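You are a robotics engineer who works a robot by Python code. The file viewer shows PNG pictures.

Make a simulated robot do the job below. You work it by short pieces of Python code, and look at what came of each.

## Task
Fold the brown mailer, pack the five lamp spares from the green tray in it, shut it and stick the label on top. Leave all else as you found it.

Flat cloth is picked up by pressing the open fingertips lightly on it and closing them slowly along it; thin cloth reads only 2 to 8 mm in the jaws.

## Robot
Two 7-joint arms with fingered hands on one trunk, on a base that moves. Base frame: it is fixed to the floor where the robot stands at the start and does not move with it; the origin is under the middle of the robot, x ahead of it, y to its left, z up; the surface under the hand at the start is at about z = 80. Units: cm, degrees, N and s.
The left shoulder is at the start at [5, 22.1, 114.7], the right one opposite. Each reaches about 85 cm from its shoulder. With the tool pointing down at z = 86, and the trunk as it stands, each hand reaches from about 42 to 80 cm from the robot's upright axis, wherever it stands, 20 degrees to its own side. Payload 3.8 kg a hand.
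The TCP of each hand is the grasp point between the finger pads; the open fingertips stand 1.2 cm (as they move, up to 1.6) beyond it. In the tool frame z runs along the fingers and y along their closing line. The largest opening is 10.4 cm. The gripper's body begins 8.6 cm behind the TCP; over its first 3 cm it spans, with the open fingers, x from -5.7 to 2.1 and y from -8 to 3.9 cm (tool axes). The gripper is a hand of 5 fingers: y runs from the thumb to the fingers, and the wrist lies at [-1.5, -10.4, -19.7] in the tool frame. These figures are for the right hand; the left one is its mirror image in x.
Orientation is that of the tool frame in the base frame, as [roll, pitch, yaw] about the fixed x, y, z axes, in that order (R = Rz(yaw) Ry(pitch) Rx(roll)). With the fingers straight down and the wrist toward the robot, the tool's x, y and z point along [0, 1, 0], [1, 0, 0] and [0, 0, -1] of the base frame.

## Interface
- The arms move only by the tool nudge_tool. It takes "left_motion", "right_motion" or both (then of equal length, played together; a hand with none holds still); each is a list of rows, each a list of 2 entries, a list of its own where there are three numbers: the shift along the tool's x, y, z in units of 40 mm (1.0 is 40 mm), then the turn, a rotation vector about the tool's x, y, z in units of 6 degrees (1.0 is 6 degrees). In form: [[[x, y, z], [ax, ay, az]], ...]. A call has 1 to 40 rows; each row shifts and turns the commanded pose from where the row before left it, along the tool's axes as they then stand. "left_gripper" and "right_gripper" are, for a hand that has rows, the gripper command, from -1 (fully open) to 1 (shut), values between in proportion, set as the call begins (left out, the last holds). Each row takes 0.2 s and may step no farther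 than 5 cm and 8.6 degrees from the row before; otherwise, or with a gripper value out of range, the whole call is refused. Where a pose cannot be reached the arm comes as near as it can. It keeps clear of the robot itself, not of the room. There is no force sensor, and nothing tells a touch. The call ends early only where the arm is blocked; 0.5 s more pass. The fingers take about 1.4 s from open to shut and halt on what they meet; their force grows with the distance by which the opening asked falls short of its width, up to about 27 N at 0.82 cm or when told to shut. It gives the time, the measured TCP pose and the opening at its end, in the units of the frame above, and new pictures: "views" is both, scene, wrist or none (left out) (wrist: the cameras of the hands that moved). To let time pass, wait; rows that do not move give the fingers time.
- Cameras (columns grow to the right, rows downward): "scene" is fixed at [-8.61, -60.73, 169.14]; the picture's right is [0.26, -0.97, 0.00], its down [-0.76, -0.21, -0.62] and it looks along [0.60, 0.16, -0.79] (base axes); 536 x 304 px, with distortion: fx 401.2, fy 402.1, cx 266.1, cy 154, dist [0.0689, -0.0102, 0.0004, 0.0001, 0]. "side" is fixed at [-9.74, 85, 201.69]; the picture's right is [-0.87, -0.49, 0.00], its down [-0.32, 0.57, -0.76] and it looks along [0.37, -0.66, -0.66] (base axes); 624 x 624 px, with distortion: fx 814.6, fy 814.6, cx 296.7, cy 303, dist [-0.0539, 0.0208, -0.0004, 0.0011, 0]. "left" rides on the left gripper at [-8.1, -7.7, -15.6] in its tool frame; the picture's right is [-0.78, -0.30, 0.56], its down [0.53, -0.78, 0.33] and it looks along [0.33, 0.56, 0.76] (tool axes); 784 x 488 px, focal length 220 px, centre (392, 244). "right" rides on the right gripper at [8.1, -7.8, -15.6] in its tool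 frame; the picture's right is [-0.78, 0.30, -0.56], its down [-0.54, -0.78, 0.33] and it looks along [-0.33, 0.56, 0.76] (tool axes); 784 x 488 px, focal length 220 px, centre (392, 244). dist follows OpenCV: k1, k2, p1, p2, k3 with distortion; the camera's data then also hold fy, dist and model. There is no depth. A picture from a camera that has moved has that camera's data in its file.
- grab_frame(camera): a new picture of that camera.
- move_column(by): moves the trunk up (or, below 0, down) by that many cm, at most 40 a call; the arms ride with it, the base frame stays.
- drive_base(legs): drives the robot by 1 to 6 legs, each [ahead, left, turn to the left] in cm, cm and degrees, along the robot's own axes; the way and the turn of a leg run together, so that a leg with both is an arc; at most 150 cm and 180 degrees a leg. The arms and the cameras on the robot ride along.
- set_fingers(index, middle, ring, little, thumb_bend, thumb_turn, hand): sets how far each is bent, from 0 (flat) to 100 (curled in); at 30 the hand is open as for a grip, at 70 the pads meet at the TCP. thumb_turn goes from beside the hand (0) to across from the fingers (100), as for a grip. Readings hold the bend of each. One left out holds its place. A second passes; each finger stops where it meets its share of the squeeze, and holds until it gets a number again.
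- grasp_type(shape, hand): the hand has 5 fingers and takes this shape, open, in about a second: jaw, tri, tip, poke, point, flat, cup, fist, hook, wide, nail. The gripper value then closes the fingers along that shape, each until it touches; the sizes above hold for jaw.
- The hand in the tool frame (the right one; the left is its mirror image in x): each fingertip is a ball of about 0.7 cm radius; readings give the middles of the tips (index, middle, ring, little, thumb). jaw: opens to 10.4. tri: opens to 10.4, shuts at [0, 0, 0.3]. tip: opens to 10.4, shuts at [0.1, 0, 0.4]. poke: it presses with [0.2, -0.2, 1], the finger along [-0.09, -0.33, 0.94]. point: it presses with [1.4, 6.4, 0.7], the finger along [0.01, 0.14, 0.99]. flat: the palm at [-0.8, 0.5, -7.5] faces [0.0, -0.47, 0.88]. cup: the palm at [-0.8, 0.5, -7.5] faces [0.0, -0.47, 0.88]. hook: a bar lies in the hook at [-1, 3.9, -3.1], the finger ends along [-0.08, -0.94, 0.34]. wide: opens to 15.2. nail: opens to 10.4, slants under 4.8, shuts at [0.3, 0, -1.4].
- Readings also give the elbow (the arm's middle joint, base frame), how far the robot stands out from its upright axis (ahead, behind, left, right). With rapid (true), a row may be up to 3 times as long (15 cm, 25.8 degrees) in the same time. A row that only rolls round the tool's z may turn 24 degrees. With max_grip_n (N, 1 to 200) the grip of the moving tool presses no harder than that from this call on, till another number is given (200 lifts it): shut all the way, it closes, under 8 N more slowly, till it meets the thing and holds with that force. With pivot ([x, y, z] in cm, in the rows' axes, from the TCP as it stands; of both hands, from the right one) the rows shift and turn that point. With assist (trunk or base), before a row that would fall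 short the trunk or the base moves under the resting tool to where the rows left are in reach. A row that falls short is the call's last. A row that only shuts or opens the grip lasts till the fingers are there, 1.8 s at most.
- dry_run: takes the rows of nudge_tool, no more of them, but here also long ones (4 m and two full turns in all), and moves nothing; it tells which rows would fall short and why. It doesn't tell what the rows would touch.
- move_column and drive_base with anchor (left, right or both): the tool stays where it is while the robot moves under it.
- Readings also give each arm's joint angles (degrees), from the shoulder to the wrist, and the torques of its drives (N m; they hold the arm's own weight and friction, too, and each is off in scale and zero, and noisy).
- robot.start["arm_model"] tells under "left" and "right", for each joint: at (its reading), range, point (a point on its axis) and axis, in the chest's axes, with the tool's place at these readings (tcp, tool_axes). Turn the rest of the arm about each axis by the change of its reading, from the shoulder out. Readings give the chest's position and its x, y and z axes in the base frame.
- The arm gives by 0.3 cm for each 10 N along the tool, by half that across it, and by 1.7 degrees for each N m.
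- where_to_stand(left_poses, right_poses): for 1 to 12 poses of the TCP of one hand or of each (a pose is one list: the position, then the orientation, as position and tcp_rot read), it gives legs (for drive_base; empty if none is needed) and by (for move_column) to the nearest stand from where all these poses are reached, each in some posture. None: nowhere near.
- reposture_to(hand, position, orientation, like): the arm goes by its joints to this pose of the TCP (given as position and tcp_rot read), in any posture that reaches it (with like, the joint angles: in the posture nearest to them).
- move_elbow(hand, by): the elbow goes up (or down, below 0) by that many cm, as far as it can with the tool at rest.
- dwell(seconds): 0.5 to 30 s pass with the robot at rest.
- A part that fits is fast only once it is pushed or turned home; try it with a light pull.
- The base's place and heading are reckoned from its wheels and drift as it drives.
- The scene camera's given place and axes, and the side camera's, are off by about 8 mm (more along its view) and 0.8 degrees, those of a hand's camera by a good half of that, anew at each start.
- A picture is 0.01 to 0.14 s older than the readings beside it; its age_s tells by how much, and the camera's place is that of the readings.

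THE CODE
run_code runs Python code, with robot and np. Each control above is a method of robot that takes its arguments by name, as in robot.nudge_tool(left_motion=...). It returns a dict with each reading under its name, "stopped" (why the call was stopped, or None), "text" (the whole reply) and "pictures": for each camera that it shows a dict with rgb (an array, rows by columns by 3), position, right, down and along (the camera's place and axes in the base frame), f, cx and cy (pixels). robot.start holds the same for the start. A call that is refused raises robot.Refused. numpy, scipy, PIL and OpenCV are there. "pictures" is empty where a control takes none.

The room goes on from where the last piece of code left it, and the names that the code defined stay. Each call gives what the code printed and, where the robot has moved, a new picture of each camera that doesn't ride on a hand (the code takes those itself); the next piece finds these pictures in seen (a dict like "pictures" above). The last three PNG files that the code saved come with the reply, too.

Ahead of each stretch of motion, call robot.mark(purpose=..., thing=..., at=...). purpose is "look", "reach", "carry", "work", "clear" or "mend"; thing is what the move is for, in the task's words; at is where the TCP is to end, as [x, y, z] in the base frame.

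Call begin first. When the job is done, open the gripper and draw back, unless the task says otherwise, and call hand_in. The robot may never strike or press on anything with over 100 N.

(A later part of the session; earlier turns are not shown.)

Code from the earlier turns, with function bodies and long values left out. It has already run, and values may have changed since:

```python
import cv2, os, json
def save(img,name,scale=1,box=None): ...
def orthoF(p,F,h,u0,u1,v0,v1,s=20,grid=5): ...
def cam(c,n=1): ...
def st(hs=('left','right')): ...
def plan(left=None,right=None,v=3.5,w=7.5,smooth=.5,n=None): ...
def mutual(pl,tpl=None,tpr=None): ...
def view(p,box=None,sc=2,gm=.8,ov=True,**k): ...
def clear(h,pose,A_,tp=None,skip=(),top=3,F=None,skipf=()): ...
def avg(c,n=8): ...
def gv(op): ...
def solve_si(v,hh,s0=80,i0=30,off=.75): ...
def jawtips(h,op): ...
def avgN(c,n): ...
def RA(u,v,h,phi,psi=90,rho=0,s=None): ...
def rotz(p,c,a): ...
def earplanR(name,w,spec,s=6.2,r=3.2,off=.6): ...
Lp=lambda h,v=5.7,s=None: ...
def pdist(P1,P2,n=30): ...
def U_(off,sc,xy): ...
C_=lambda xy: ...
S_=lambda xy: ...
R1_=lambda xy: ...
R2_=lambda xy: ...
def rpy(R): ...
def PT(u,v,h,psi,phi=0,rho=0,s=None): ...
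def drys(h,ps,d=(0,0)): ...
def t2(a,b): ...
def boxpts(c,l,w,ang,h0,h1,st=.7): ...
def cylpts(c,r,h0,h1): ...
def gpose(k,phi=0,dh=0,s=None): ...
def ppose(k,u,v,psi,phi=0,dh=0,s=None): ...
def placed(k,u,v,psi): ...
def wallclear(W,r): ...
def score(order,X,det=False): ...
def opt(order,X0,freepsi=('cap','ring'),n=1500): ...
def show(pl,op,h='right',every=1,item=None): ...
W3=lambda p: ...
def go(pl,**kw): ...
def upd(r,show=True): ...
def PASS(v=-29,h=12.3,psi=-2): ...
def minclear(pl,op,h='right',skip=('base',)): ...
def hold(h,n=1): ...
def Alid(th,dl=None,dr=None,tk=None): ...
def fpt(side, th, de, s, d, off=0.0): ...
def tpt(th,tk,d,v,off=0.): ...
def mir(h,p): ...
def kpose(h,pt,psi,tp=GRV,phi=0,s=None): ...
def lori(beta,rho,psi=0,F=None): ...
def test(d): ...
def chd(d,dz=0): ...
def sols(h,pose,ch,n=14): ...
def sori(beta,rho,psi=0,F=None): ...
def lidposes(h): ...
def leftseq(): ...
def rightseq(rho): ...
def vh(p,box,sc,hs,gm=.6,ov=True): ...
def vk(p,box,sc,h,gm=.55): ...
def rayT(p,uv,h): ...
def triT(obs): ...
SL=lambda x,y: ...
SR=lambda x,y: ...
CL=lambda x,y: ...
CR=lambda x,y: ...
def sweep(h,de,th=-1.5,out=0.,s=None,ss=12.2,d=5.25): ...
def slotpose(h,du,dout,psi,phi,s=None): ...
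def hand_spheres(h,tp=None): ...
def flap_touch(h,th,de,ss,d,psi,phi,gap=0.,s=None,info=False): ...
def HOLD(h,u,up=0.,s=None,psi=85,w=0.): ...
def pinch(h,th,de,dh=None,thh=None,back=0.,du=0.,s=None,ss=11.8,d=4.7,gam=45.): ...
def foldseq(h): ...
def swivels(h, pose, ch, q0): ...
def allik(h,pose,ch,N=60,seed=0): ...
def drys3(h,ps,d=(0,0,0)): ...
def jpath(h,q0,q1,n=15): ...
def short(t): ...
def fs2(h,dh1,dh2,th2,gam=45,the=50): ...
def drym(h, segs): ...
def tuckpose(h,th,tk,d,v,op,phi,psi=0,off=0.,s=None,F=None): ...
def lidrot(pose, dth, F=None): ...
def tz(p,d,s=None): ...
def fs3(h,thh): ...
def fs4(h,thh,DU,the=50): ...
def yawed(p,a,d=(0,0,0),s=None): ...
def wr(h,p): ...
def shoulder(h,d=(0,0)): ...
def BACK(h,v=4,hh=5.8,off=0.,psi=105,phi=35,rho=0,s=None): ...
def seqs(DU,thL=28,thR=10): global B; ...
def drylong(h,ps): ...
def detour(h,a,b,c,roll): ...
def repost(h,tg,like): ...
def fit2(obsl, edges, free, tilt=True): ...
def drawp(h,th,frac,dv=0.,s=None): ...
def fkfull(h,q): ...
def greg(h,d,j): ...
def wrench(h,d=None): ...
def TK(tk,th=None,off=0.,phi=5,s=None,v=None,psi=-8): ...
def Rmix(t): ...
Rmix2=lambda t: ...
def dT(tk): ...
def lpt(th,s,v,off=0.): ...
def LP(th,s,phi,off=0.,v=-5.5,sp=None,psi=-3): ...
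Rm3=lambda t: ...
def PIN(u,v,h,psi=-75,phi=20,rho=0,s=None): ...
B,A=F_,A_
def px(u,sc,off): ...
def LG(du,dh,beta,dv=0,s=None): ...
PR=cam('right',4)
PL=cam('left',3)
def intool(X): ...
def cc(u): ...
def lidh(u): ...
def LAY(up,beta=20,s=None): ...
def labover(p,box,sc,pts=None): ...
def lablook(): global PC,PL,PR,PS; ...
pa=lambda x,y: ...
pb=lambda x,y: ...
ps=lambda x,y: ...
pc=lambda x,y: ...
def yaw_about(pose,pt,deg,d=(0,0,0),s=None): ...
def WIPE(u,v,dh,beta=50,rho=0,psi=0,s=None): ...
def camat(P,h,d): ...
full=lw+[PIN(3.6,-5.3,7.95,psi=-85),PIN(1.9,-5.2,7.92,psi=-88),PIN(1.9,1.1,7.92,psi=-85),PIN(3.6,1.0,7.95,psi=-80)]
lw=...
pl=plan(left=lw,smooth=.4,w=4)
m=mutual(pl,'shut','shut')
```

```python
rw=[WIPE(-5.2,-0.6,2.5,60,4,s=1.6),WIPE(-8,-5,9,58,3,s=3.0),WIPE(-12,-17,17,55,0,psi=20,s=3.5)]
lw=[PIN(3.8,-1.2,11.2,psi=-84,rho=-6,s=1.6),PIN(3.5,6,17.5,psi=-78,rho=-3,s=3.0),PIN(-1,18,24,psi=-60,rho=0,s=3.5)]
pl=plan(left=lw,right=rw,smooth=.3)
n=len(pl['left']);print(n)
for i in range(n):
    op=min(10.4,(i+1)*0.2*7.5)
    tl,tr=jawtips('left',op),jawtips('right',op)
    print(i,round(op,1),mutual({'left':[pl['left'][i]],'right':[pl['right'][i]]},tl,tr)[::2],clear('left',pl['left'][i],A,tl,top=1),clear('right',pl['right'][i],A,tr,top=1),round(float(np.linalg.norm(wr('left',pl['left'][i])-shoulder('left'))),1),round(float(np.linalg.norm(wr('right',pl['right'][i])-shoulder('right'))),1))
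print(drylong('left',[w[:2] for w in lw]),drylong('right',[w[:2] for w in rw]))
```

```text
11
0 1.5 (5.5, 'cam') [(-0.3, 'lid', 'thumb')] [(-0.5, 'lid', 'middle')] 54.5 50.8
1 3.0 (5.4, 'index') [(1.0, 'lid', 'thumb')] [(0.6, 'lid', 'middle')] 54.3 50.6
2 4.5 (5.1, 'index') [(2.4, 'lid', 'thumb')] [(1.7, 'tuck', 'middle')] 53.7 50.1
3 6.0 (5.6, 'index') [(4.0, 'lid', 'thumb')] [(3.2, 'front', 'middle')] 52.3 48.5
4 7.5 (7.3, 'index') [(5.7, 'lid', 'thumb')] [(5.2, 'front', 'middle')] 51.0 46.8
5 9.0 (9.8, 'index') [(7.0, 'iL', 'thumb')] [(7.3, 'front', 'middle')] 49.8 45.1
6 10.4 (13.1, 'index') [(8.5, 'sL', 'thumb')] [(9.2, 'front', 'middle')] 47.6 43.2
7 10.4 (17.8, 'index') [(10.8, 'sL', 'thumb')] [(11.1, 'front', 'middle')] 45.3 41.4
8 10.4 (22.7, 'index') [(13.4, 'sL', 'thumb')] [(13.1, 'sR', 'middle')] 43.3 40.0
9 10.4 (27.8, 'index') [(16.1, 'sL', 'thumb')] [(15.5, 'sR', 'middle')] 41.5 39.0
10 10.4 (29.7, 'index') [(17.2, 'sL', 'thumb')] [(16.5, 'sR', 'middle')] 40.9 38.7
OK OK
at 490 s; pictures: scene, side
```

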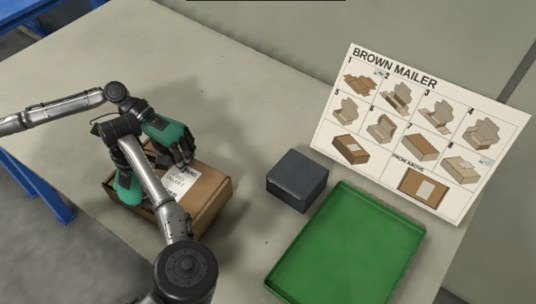

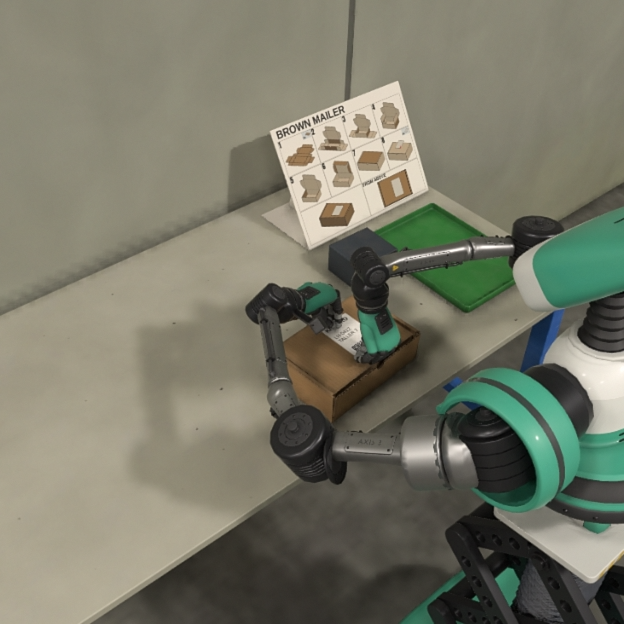

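```python
p1=plan(left=[PIN(3.8,-1.2,10.5,psi=-84,rho=-6,s=1.4),PIN(3.7,1.0,13,psi=-82,rho=-5,s=2.5)],right=[WIPE(-5.2,-0.6,1.8,60,4,s=1.4),WIPE(-6.2,-2.2,4.5,59,3.5,s=2.5)],smooth=.3)
robot.mark(purpose='clear',thing='label',at=list(p1['right'][-1][0]))
r=go(p1)
lablook()
st()
```

```text
left tcp [ 4.22  1.62 13.01] err [-0.03 -0.01 -0.16] rot err [-0.04  0.1   0.3 ] gap 0.0 bend [69.0, 72.0, 71.0, 71.0, 73.0, 100.0]
   tips [[3.48, 0.83, 12.78], [5.35, 1.76, 12.73], [7.06, 1.64, 12.96], [8.56, 2.05, 14.03], [4.16, 1.64, 12.84]]
   q [71.2, 37.7, -60.0, 77.0, 113.0, -61.3, -53.0] elbow [26.99, 17.15, 105.08]
right tcp [-5.97 -3.22 13.57] err [0.09 0.05 0.1 ] rot err [ 0.21  0.24 -0.13] gap 0.0 bend [70.0, 71.0, 71.0, 71.0, 72.0, 100.0]
   tips [[-6.08, -3.98, 13.13], [-5.84, -2.16, 13.21], [-6.1, -0.42, 13.27], [-6.97, 1.11, 14.05], [-5.56, -3.11, 13.5]]
   q [93.1, 16.3, -82.9, 89.2, -90.0, 100.4, 70.1] elbow [9.49, -46.21, 112.63]
at 492 s; pictures: scene, side, a.png, b.png, c.png
```

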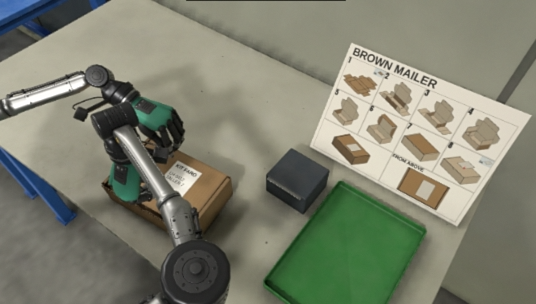

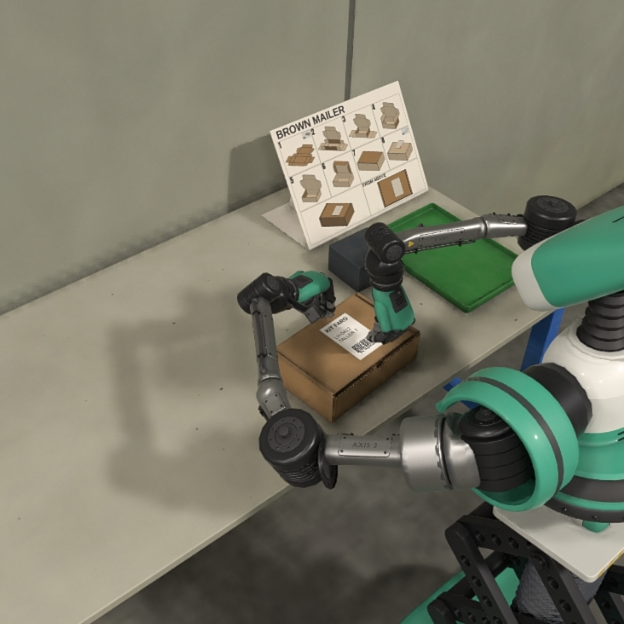

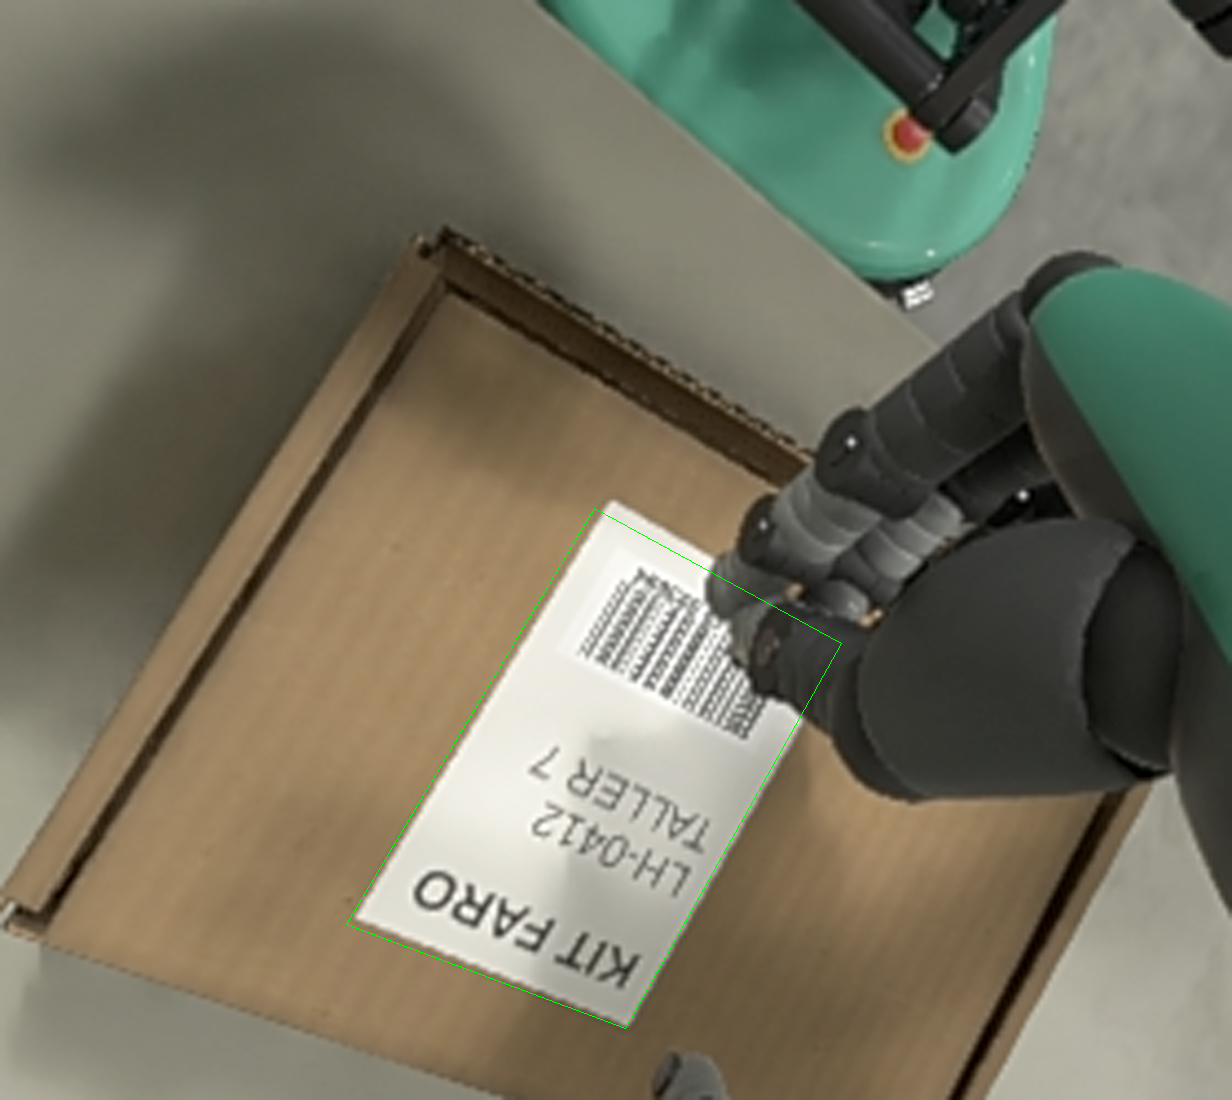

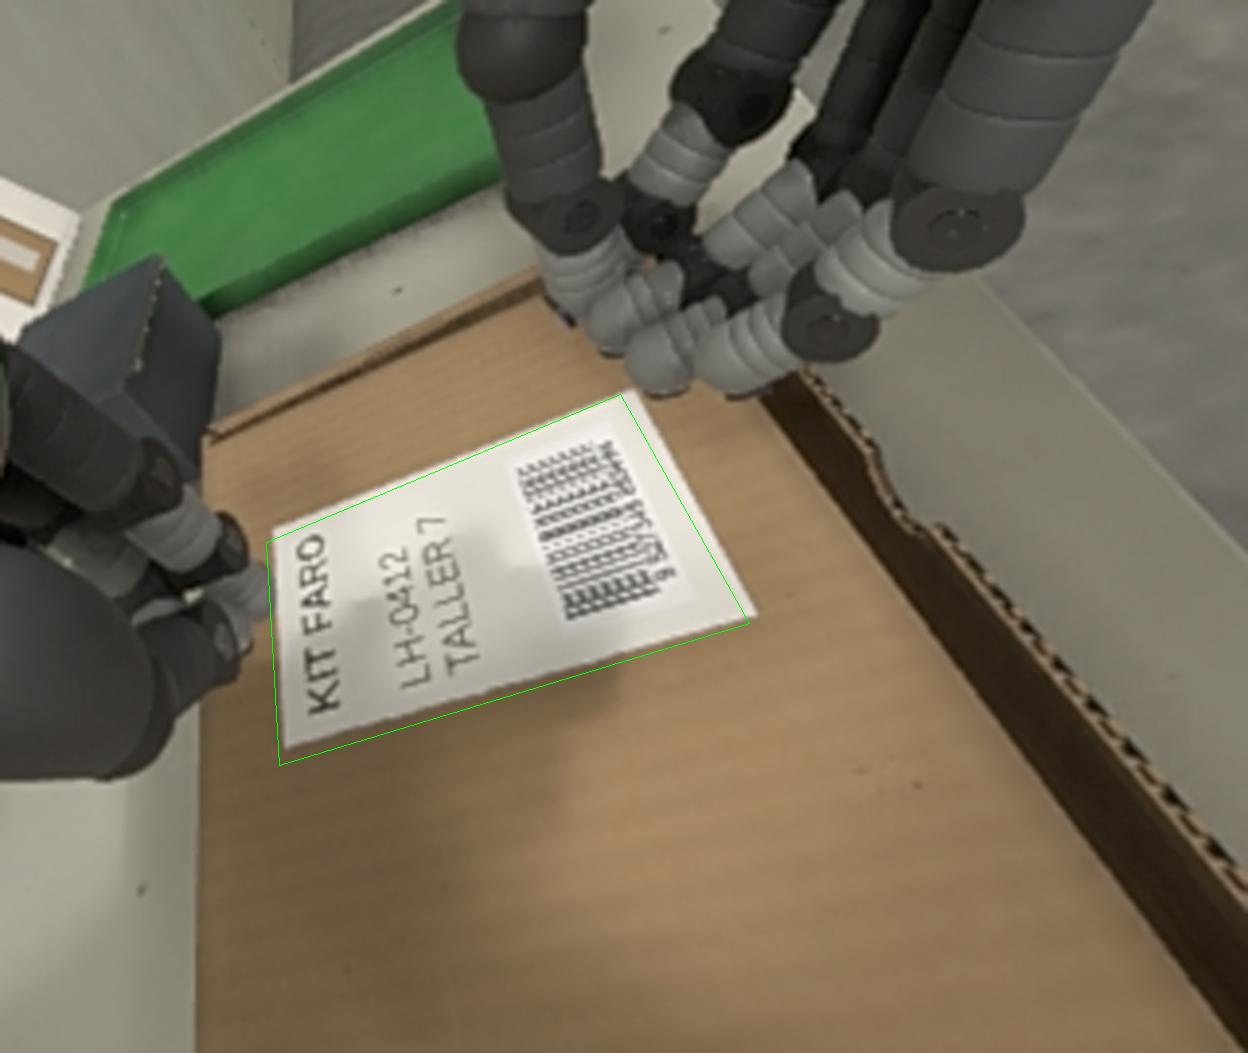

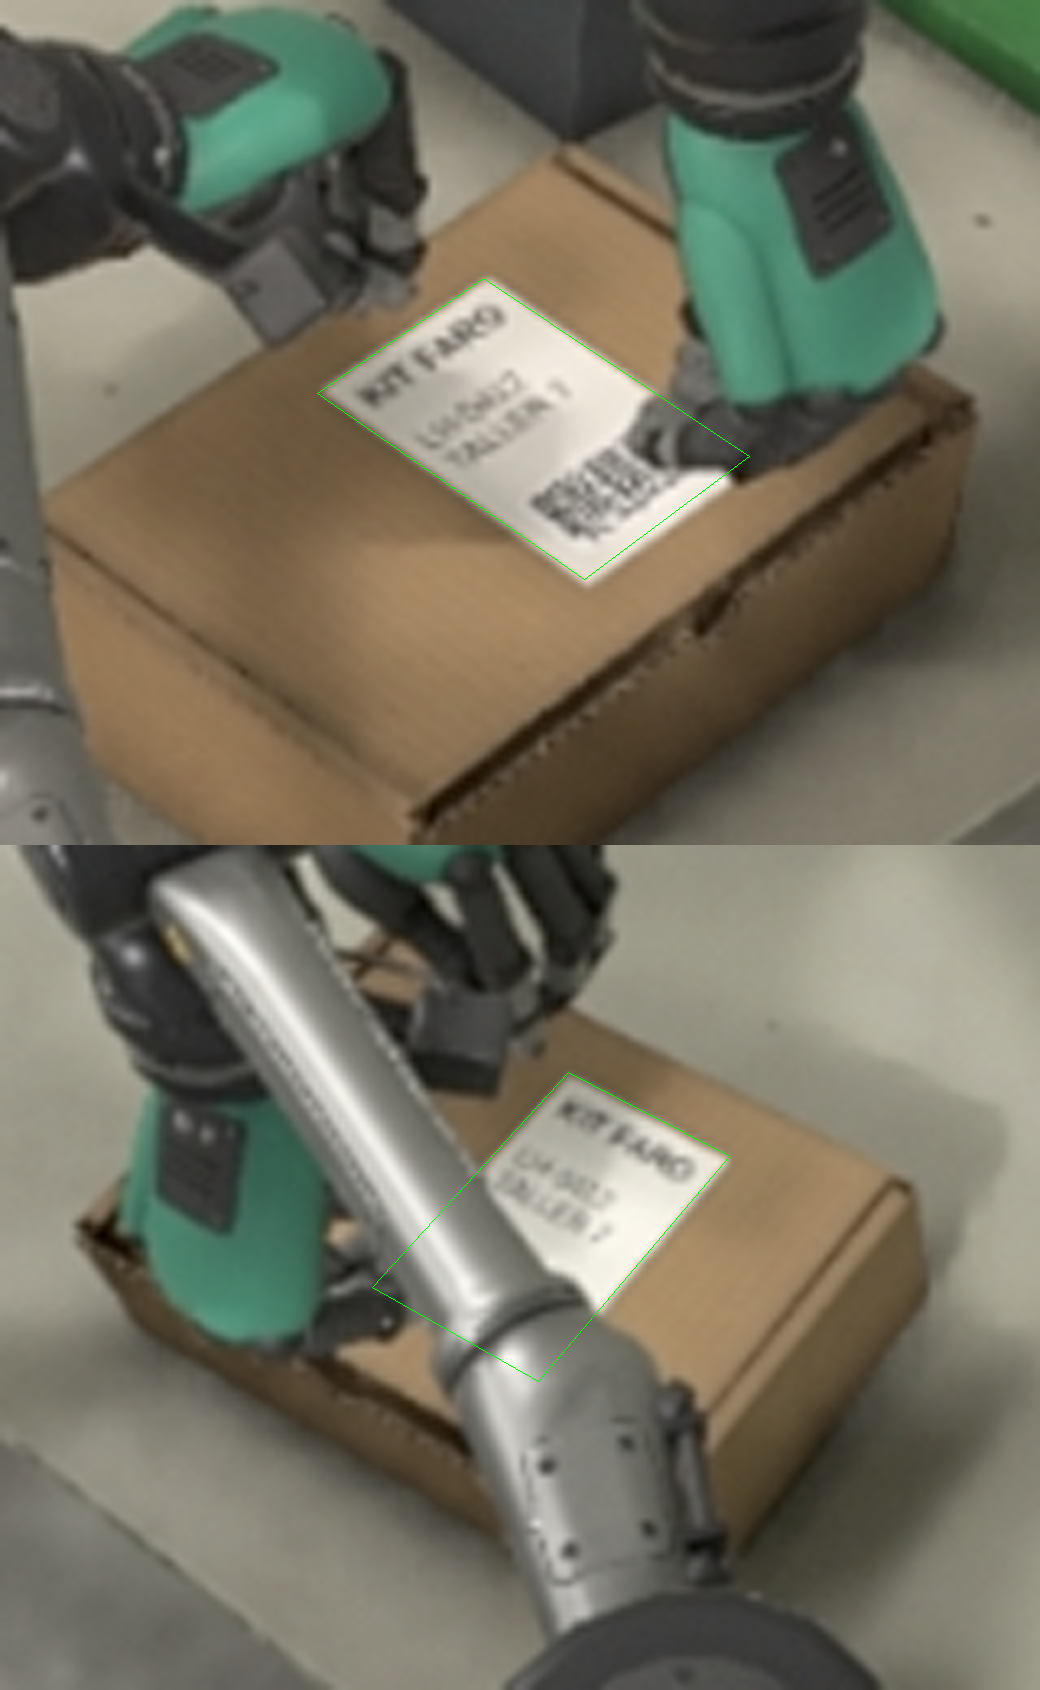

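```python
P1=avg('scene',6);P2=avg('side',6)
a=cv2.resize(P1['rgb'][35:235,305:536].astype(np.uint8),None,fx=5.5,fy=5.5,interpolation=cv2.INTER_LANCZOS4)
b=cv2.resize(P2['rgb'][75:255,262:435].astype(np.uint8),None,fx=6.5,fy=6.5,interpolation=cv2.INTER_LANCZOS4)
save(a,'a.png');save(b,'b.png')
save(np.hstack([orthoF(PR,B,7.6,-13,13,-16,16,s=22,grid=0),orthoF(PL,B,7.6,-13,13,-16,16,s=22,grid=0)]),'c.png')
```

```text
at 492 s; pictures: a.png, b.png, c.png
```

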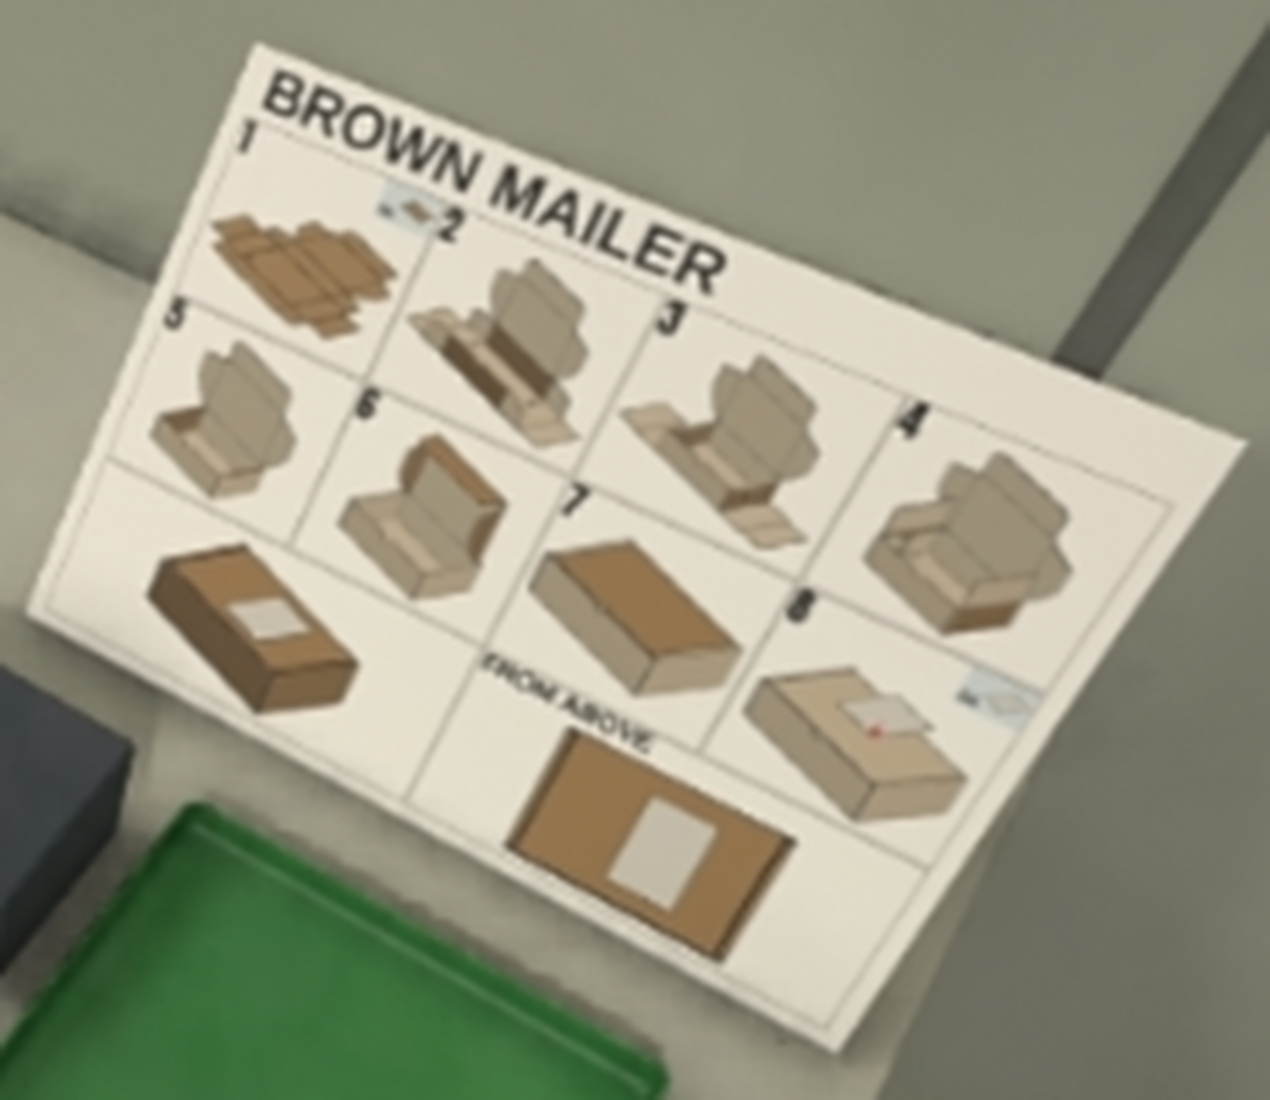

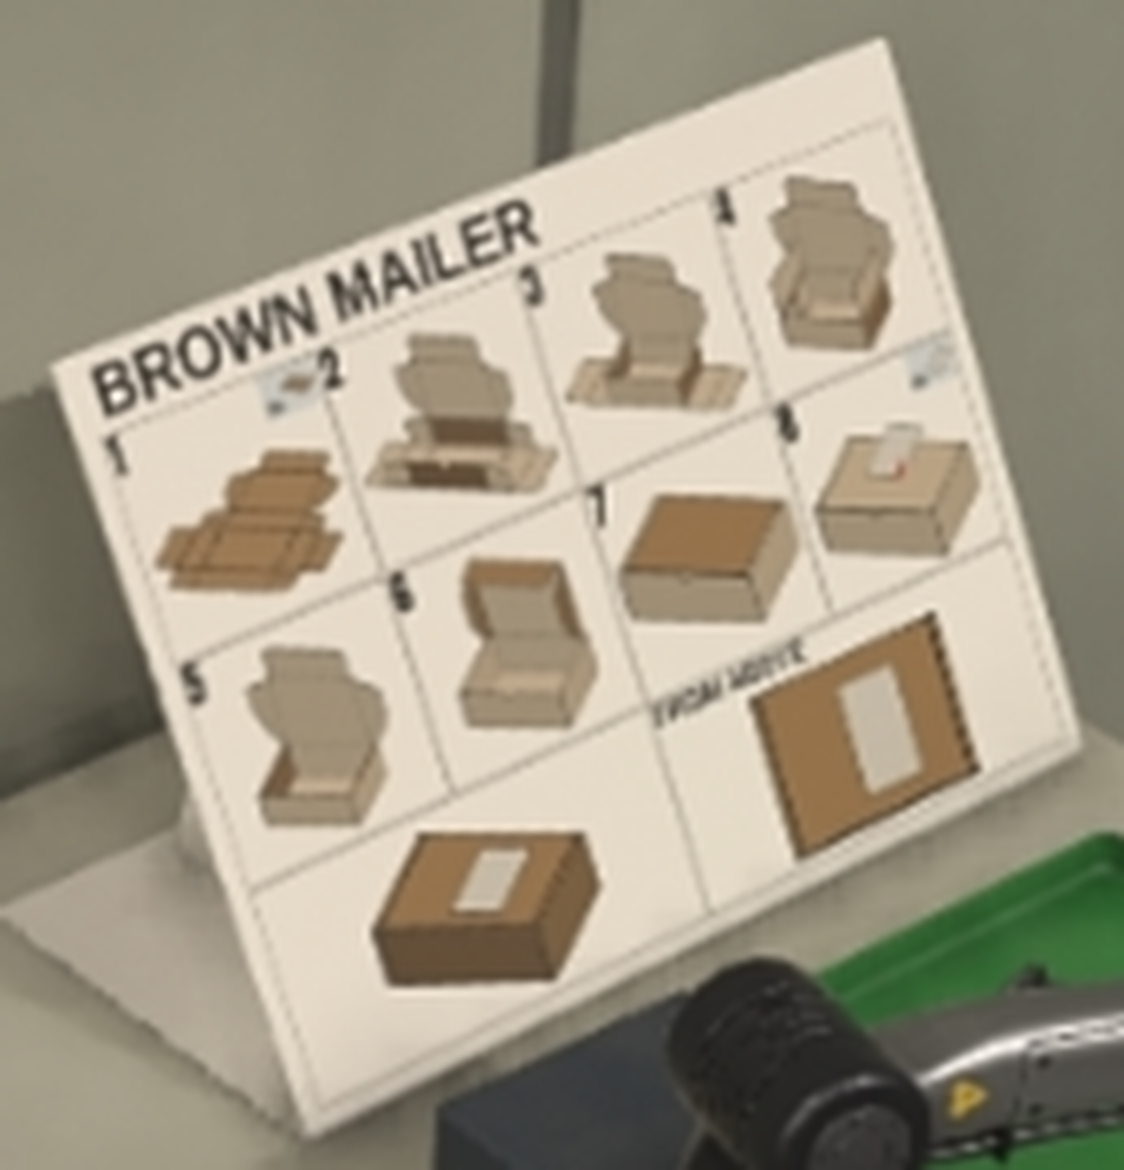

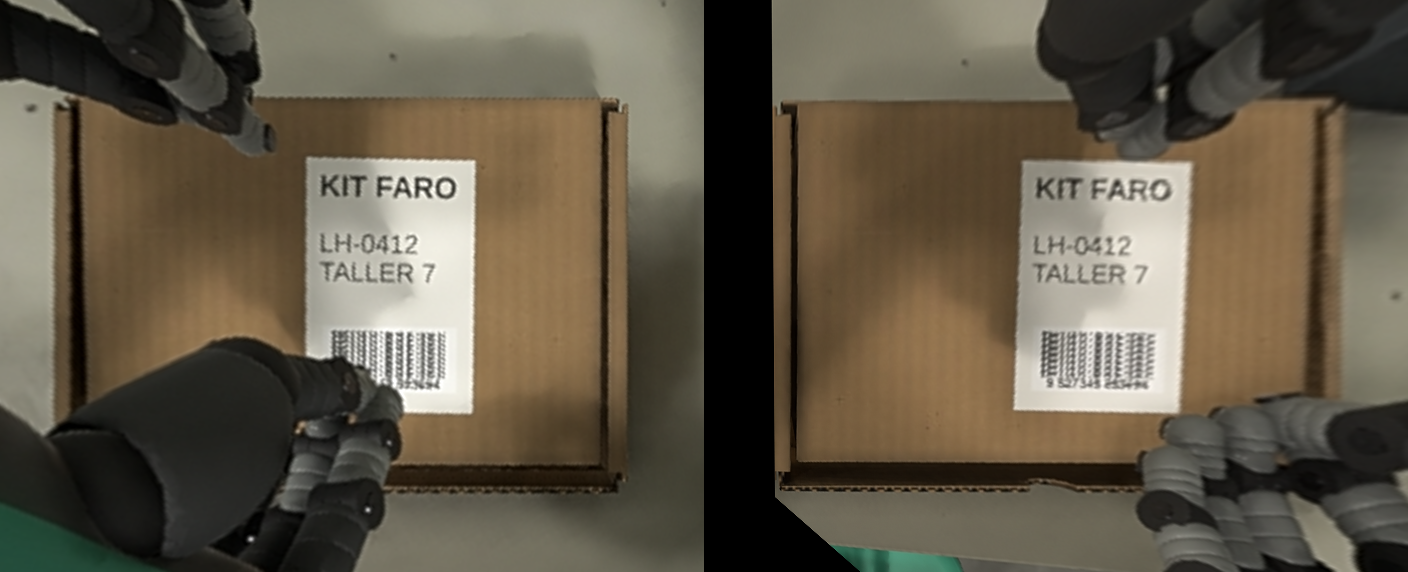

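```python
rw=[WIPE(-8,-5,9,58,3,s=3.0),WIPE(-12,-17,17,55,0,psi=20,s=3.5)]
lw=[PIN(3.5,6,17.5,psi=-78,rho=-3,s=3.0),PIN(-1,18,24,psi=-60,rho=0,s=3.5)]
pl=plan(left=lw,right=rw,smooth=.4)
print(len(pl['left']))
robot.mark(purpose='clear',thing='brown mailer',at=list(pl['right'][-1][0]))
r=go(pl,left_gripper=-1.0,right_gripper=-1.0)
st()
PR=cam('right',4);PL=cam('left',4);PS=cam('side');PC=cam('scene')
save(PR['rgb'].astype(np.uint8),'a.png');save(np.hstack([orthoF(PR,B,7.6,-13,13,-16,16,s=22,grid=0),orthoF(PL,B,7.6,-13,13,-16,16,s=22,grid=0)]),'b.png')
save(np.vstack([view(PS,(260,270,430,425),sc=6,ov=False),view(PC,(85,125,255,255),sc=6,ov=False)]),'c.png')
```

```text
8
left tcp [-0.83 18.85 24.16] err [-0.07  0.07 -0.06] rot err [-0.29  0.3   0.18] gap 9.5 bend [31.0, 30.0, 30.0, 30.0, 35.0, 97.0]
   tips [[1.44, 13.8, 25.98], [3.01, 14.45, 25.78], [4.34, 15.34, 26.18], [5.25, 16.93, 27.82], [-3.62, 23.66, 22.05]]
   q [69.4, 78.3, -51.5, 109.7, 115.9, -50.9, -32.5] elbow [17.78, 33.83, 112.66]
right tcp [-11.35 -17.96  25.77] err [ 0.14  0.03 -0.08] rot err [-0.03  0.09  0.18] gap 10.18 bend [31.0, 30.0, 30.0, 31.0, 33.0, 97.0]
   tips [[-15.45, -20.12, 22.22], [-16.03, -18.51, 22.06], [-16.9, -17.1, 22.36], [-18.07, -15.89, 24.04], [-6.69, -16.3, 28.95]]
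   q [110.7, 50.5, -81.6, 114.7, -73.3, 104.5, 41.4] elbow [-4.26, -57.22, 119.76]
at 496 s; pictures: scene, side, a.png, b.png, c.png
```

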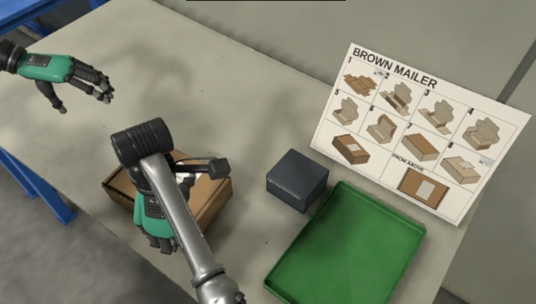

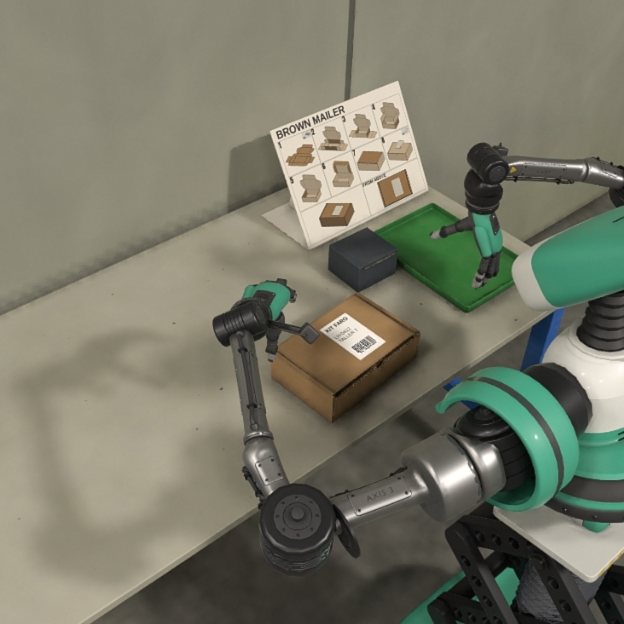

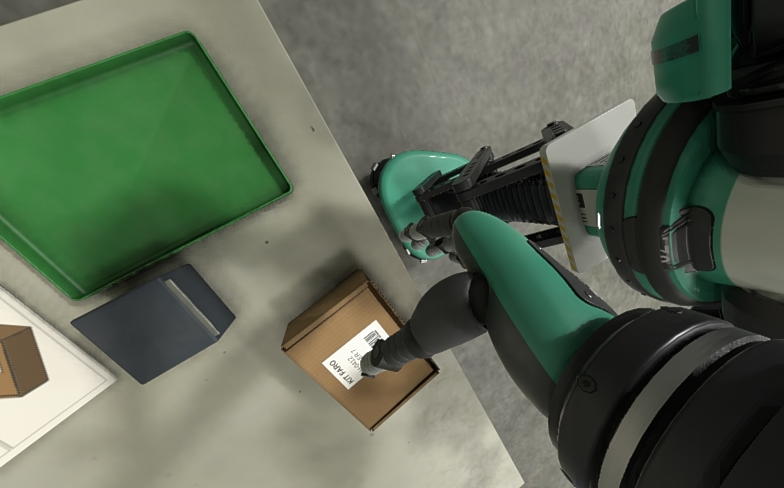

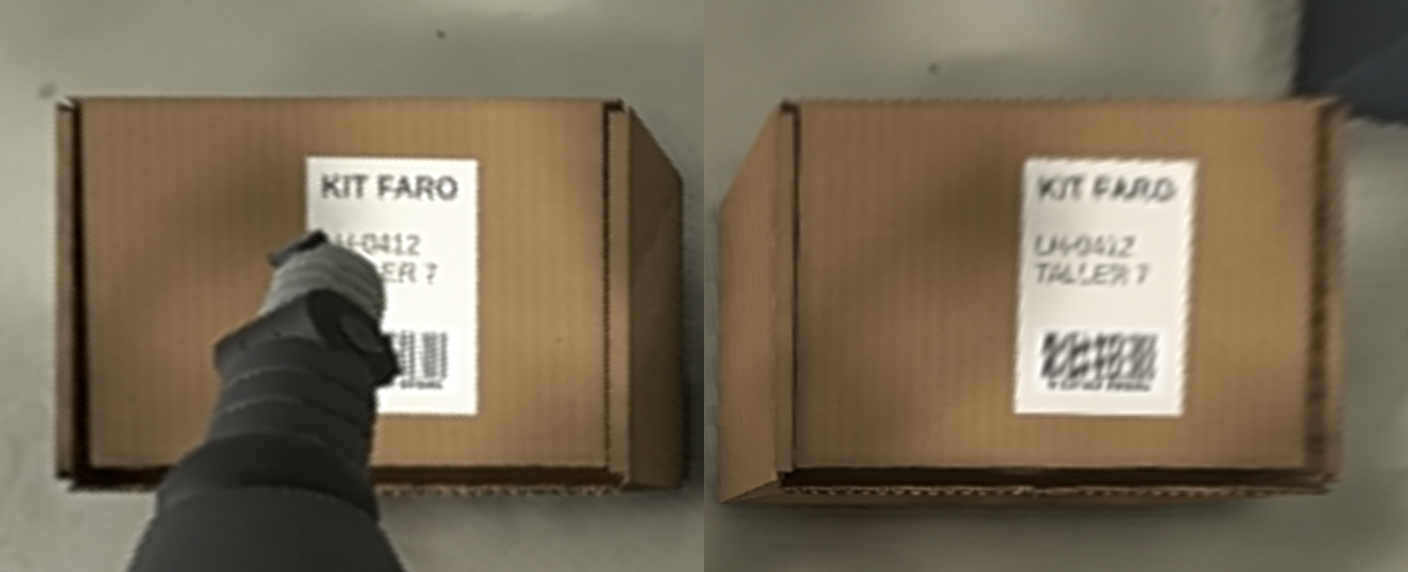

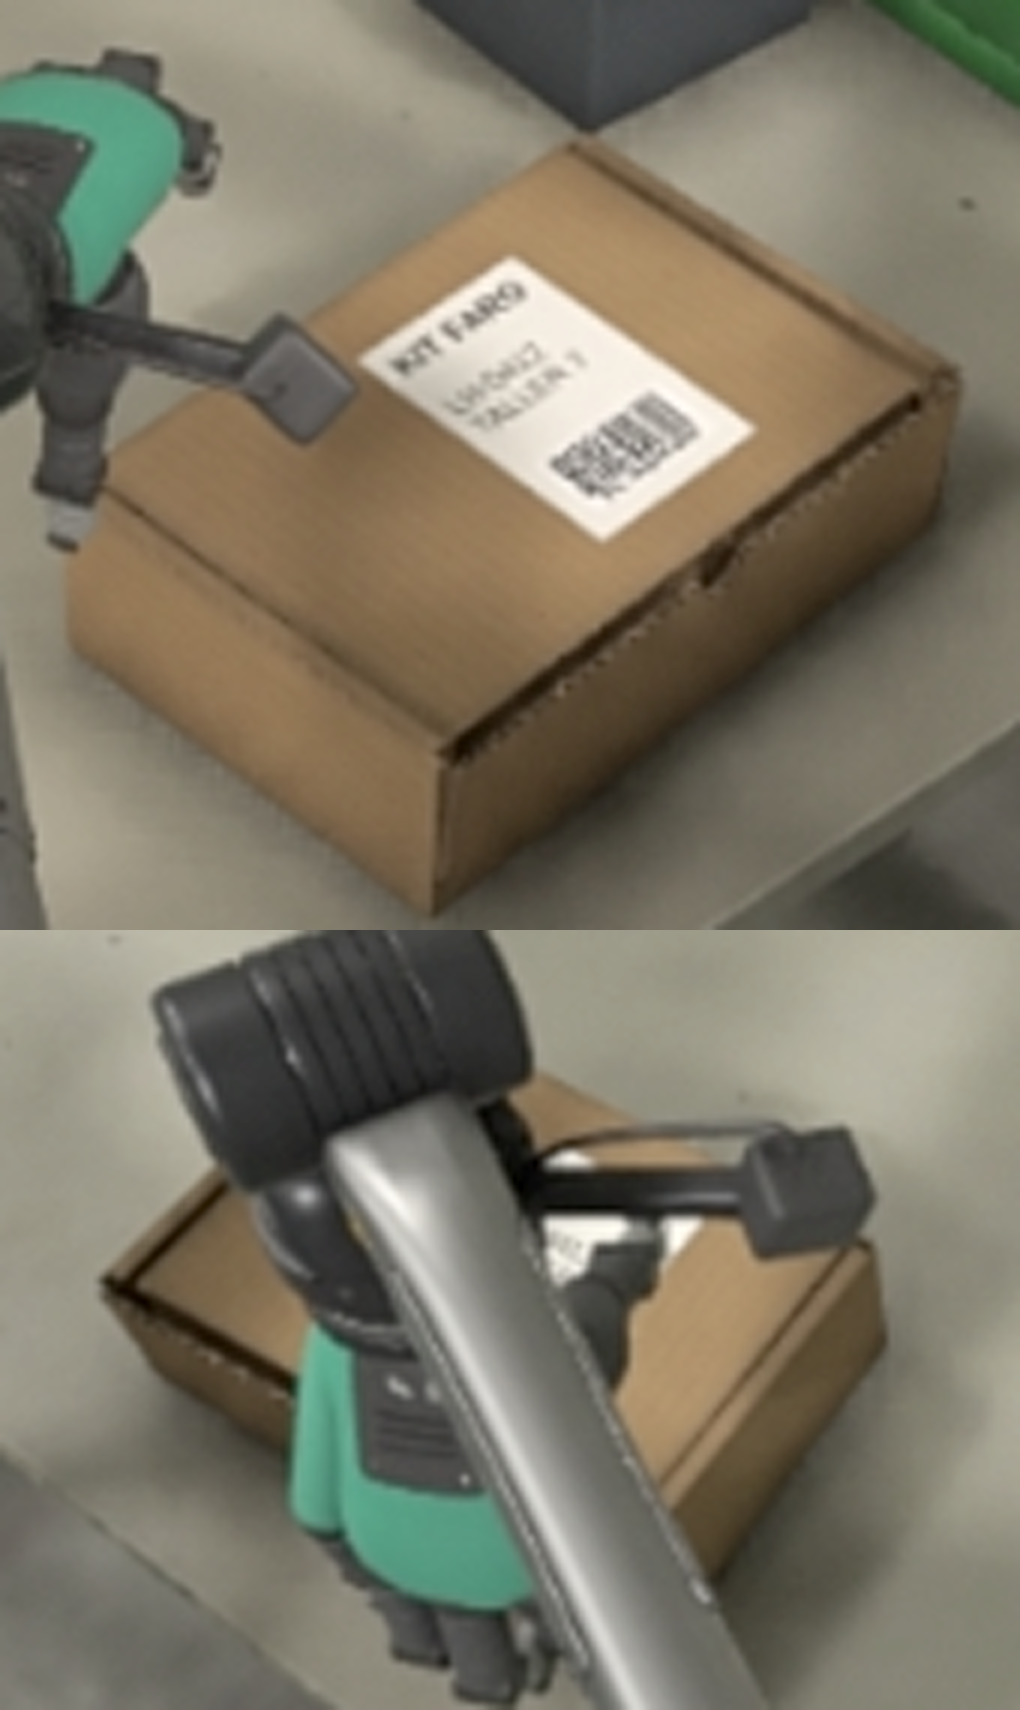

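```python
s0=robot.start['pictures']
a=np.vstack([s0['scene']['rgb'],PC['rgb']]).astype(np.uint8)
save(cv2.resize(a,None,fx=2,fy=2,interpolation=cv2.INTER_CUBIC),'a.png')
if 'side' in s0: save(np.hstack([s0['side']['rgb'],PS['rgb']]).astype(np.uint8),'b.png')
```

```text
at 496 s; pictures: a.png, b.png
```

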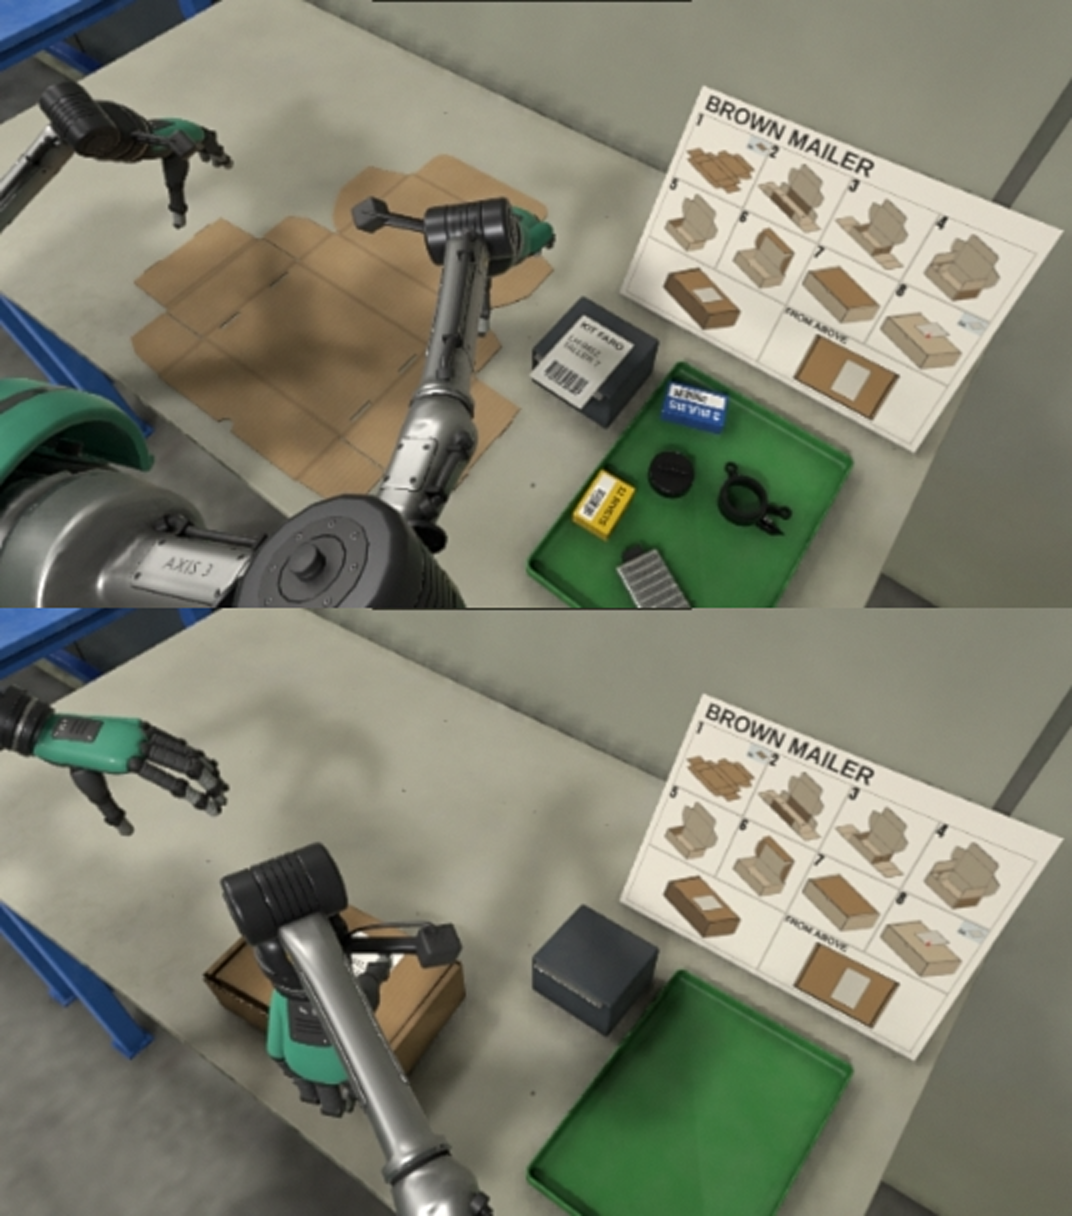

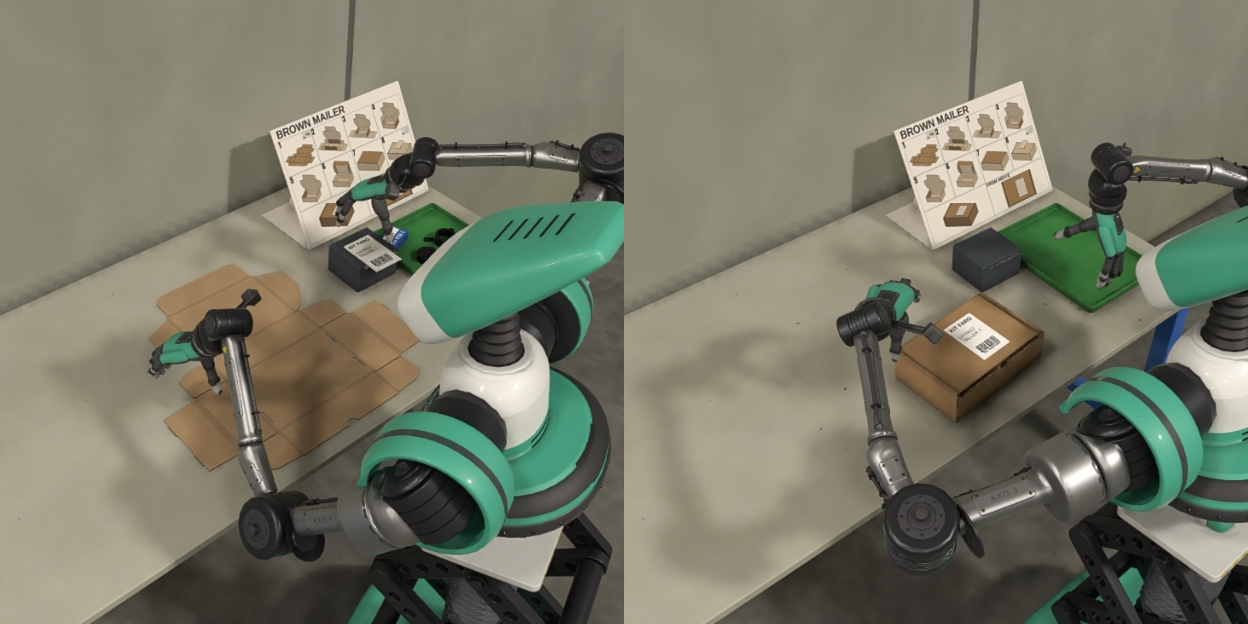

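Request:
hand_in()

```text
Handed in.
```

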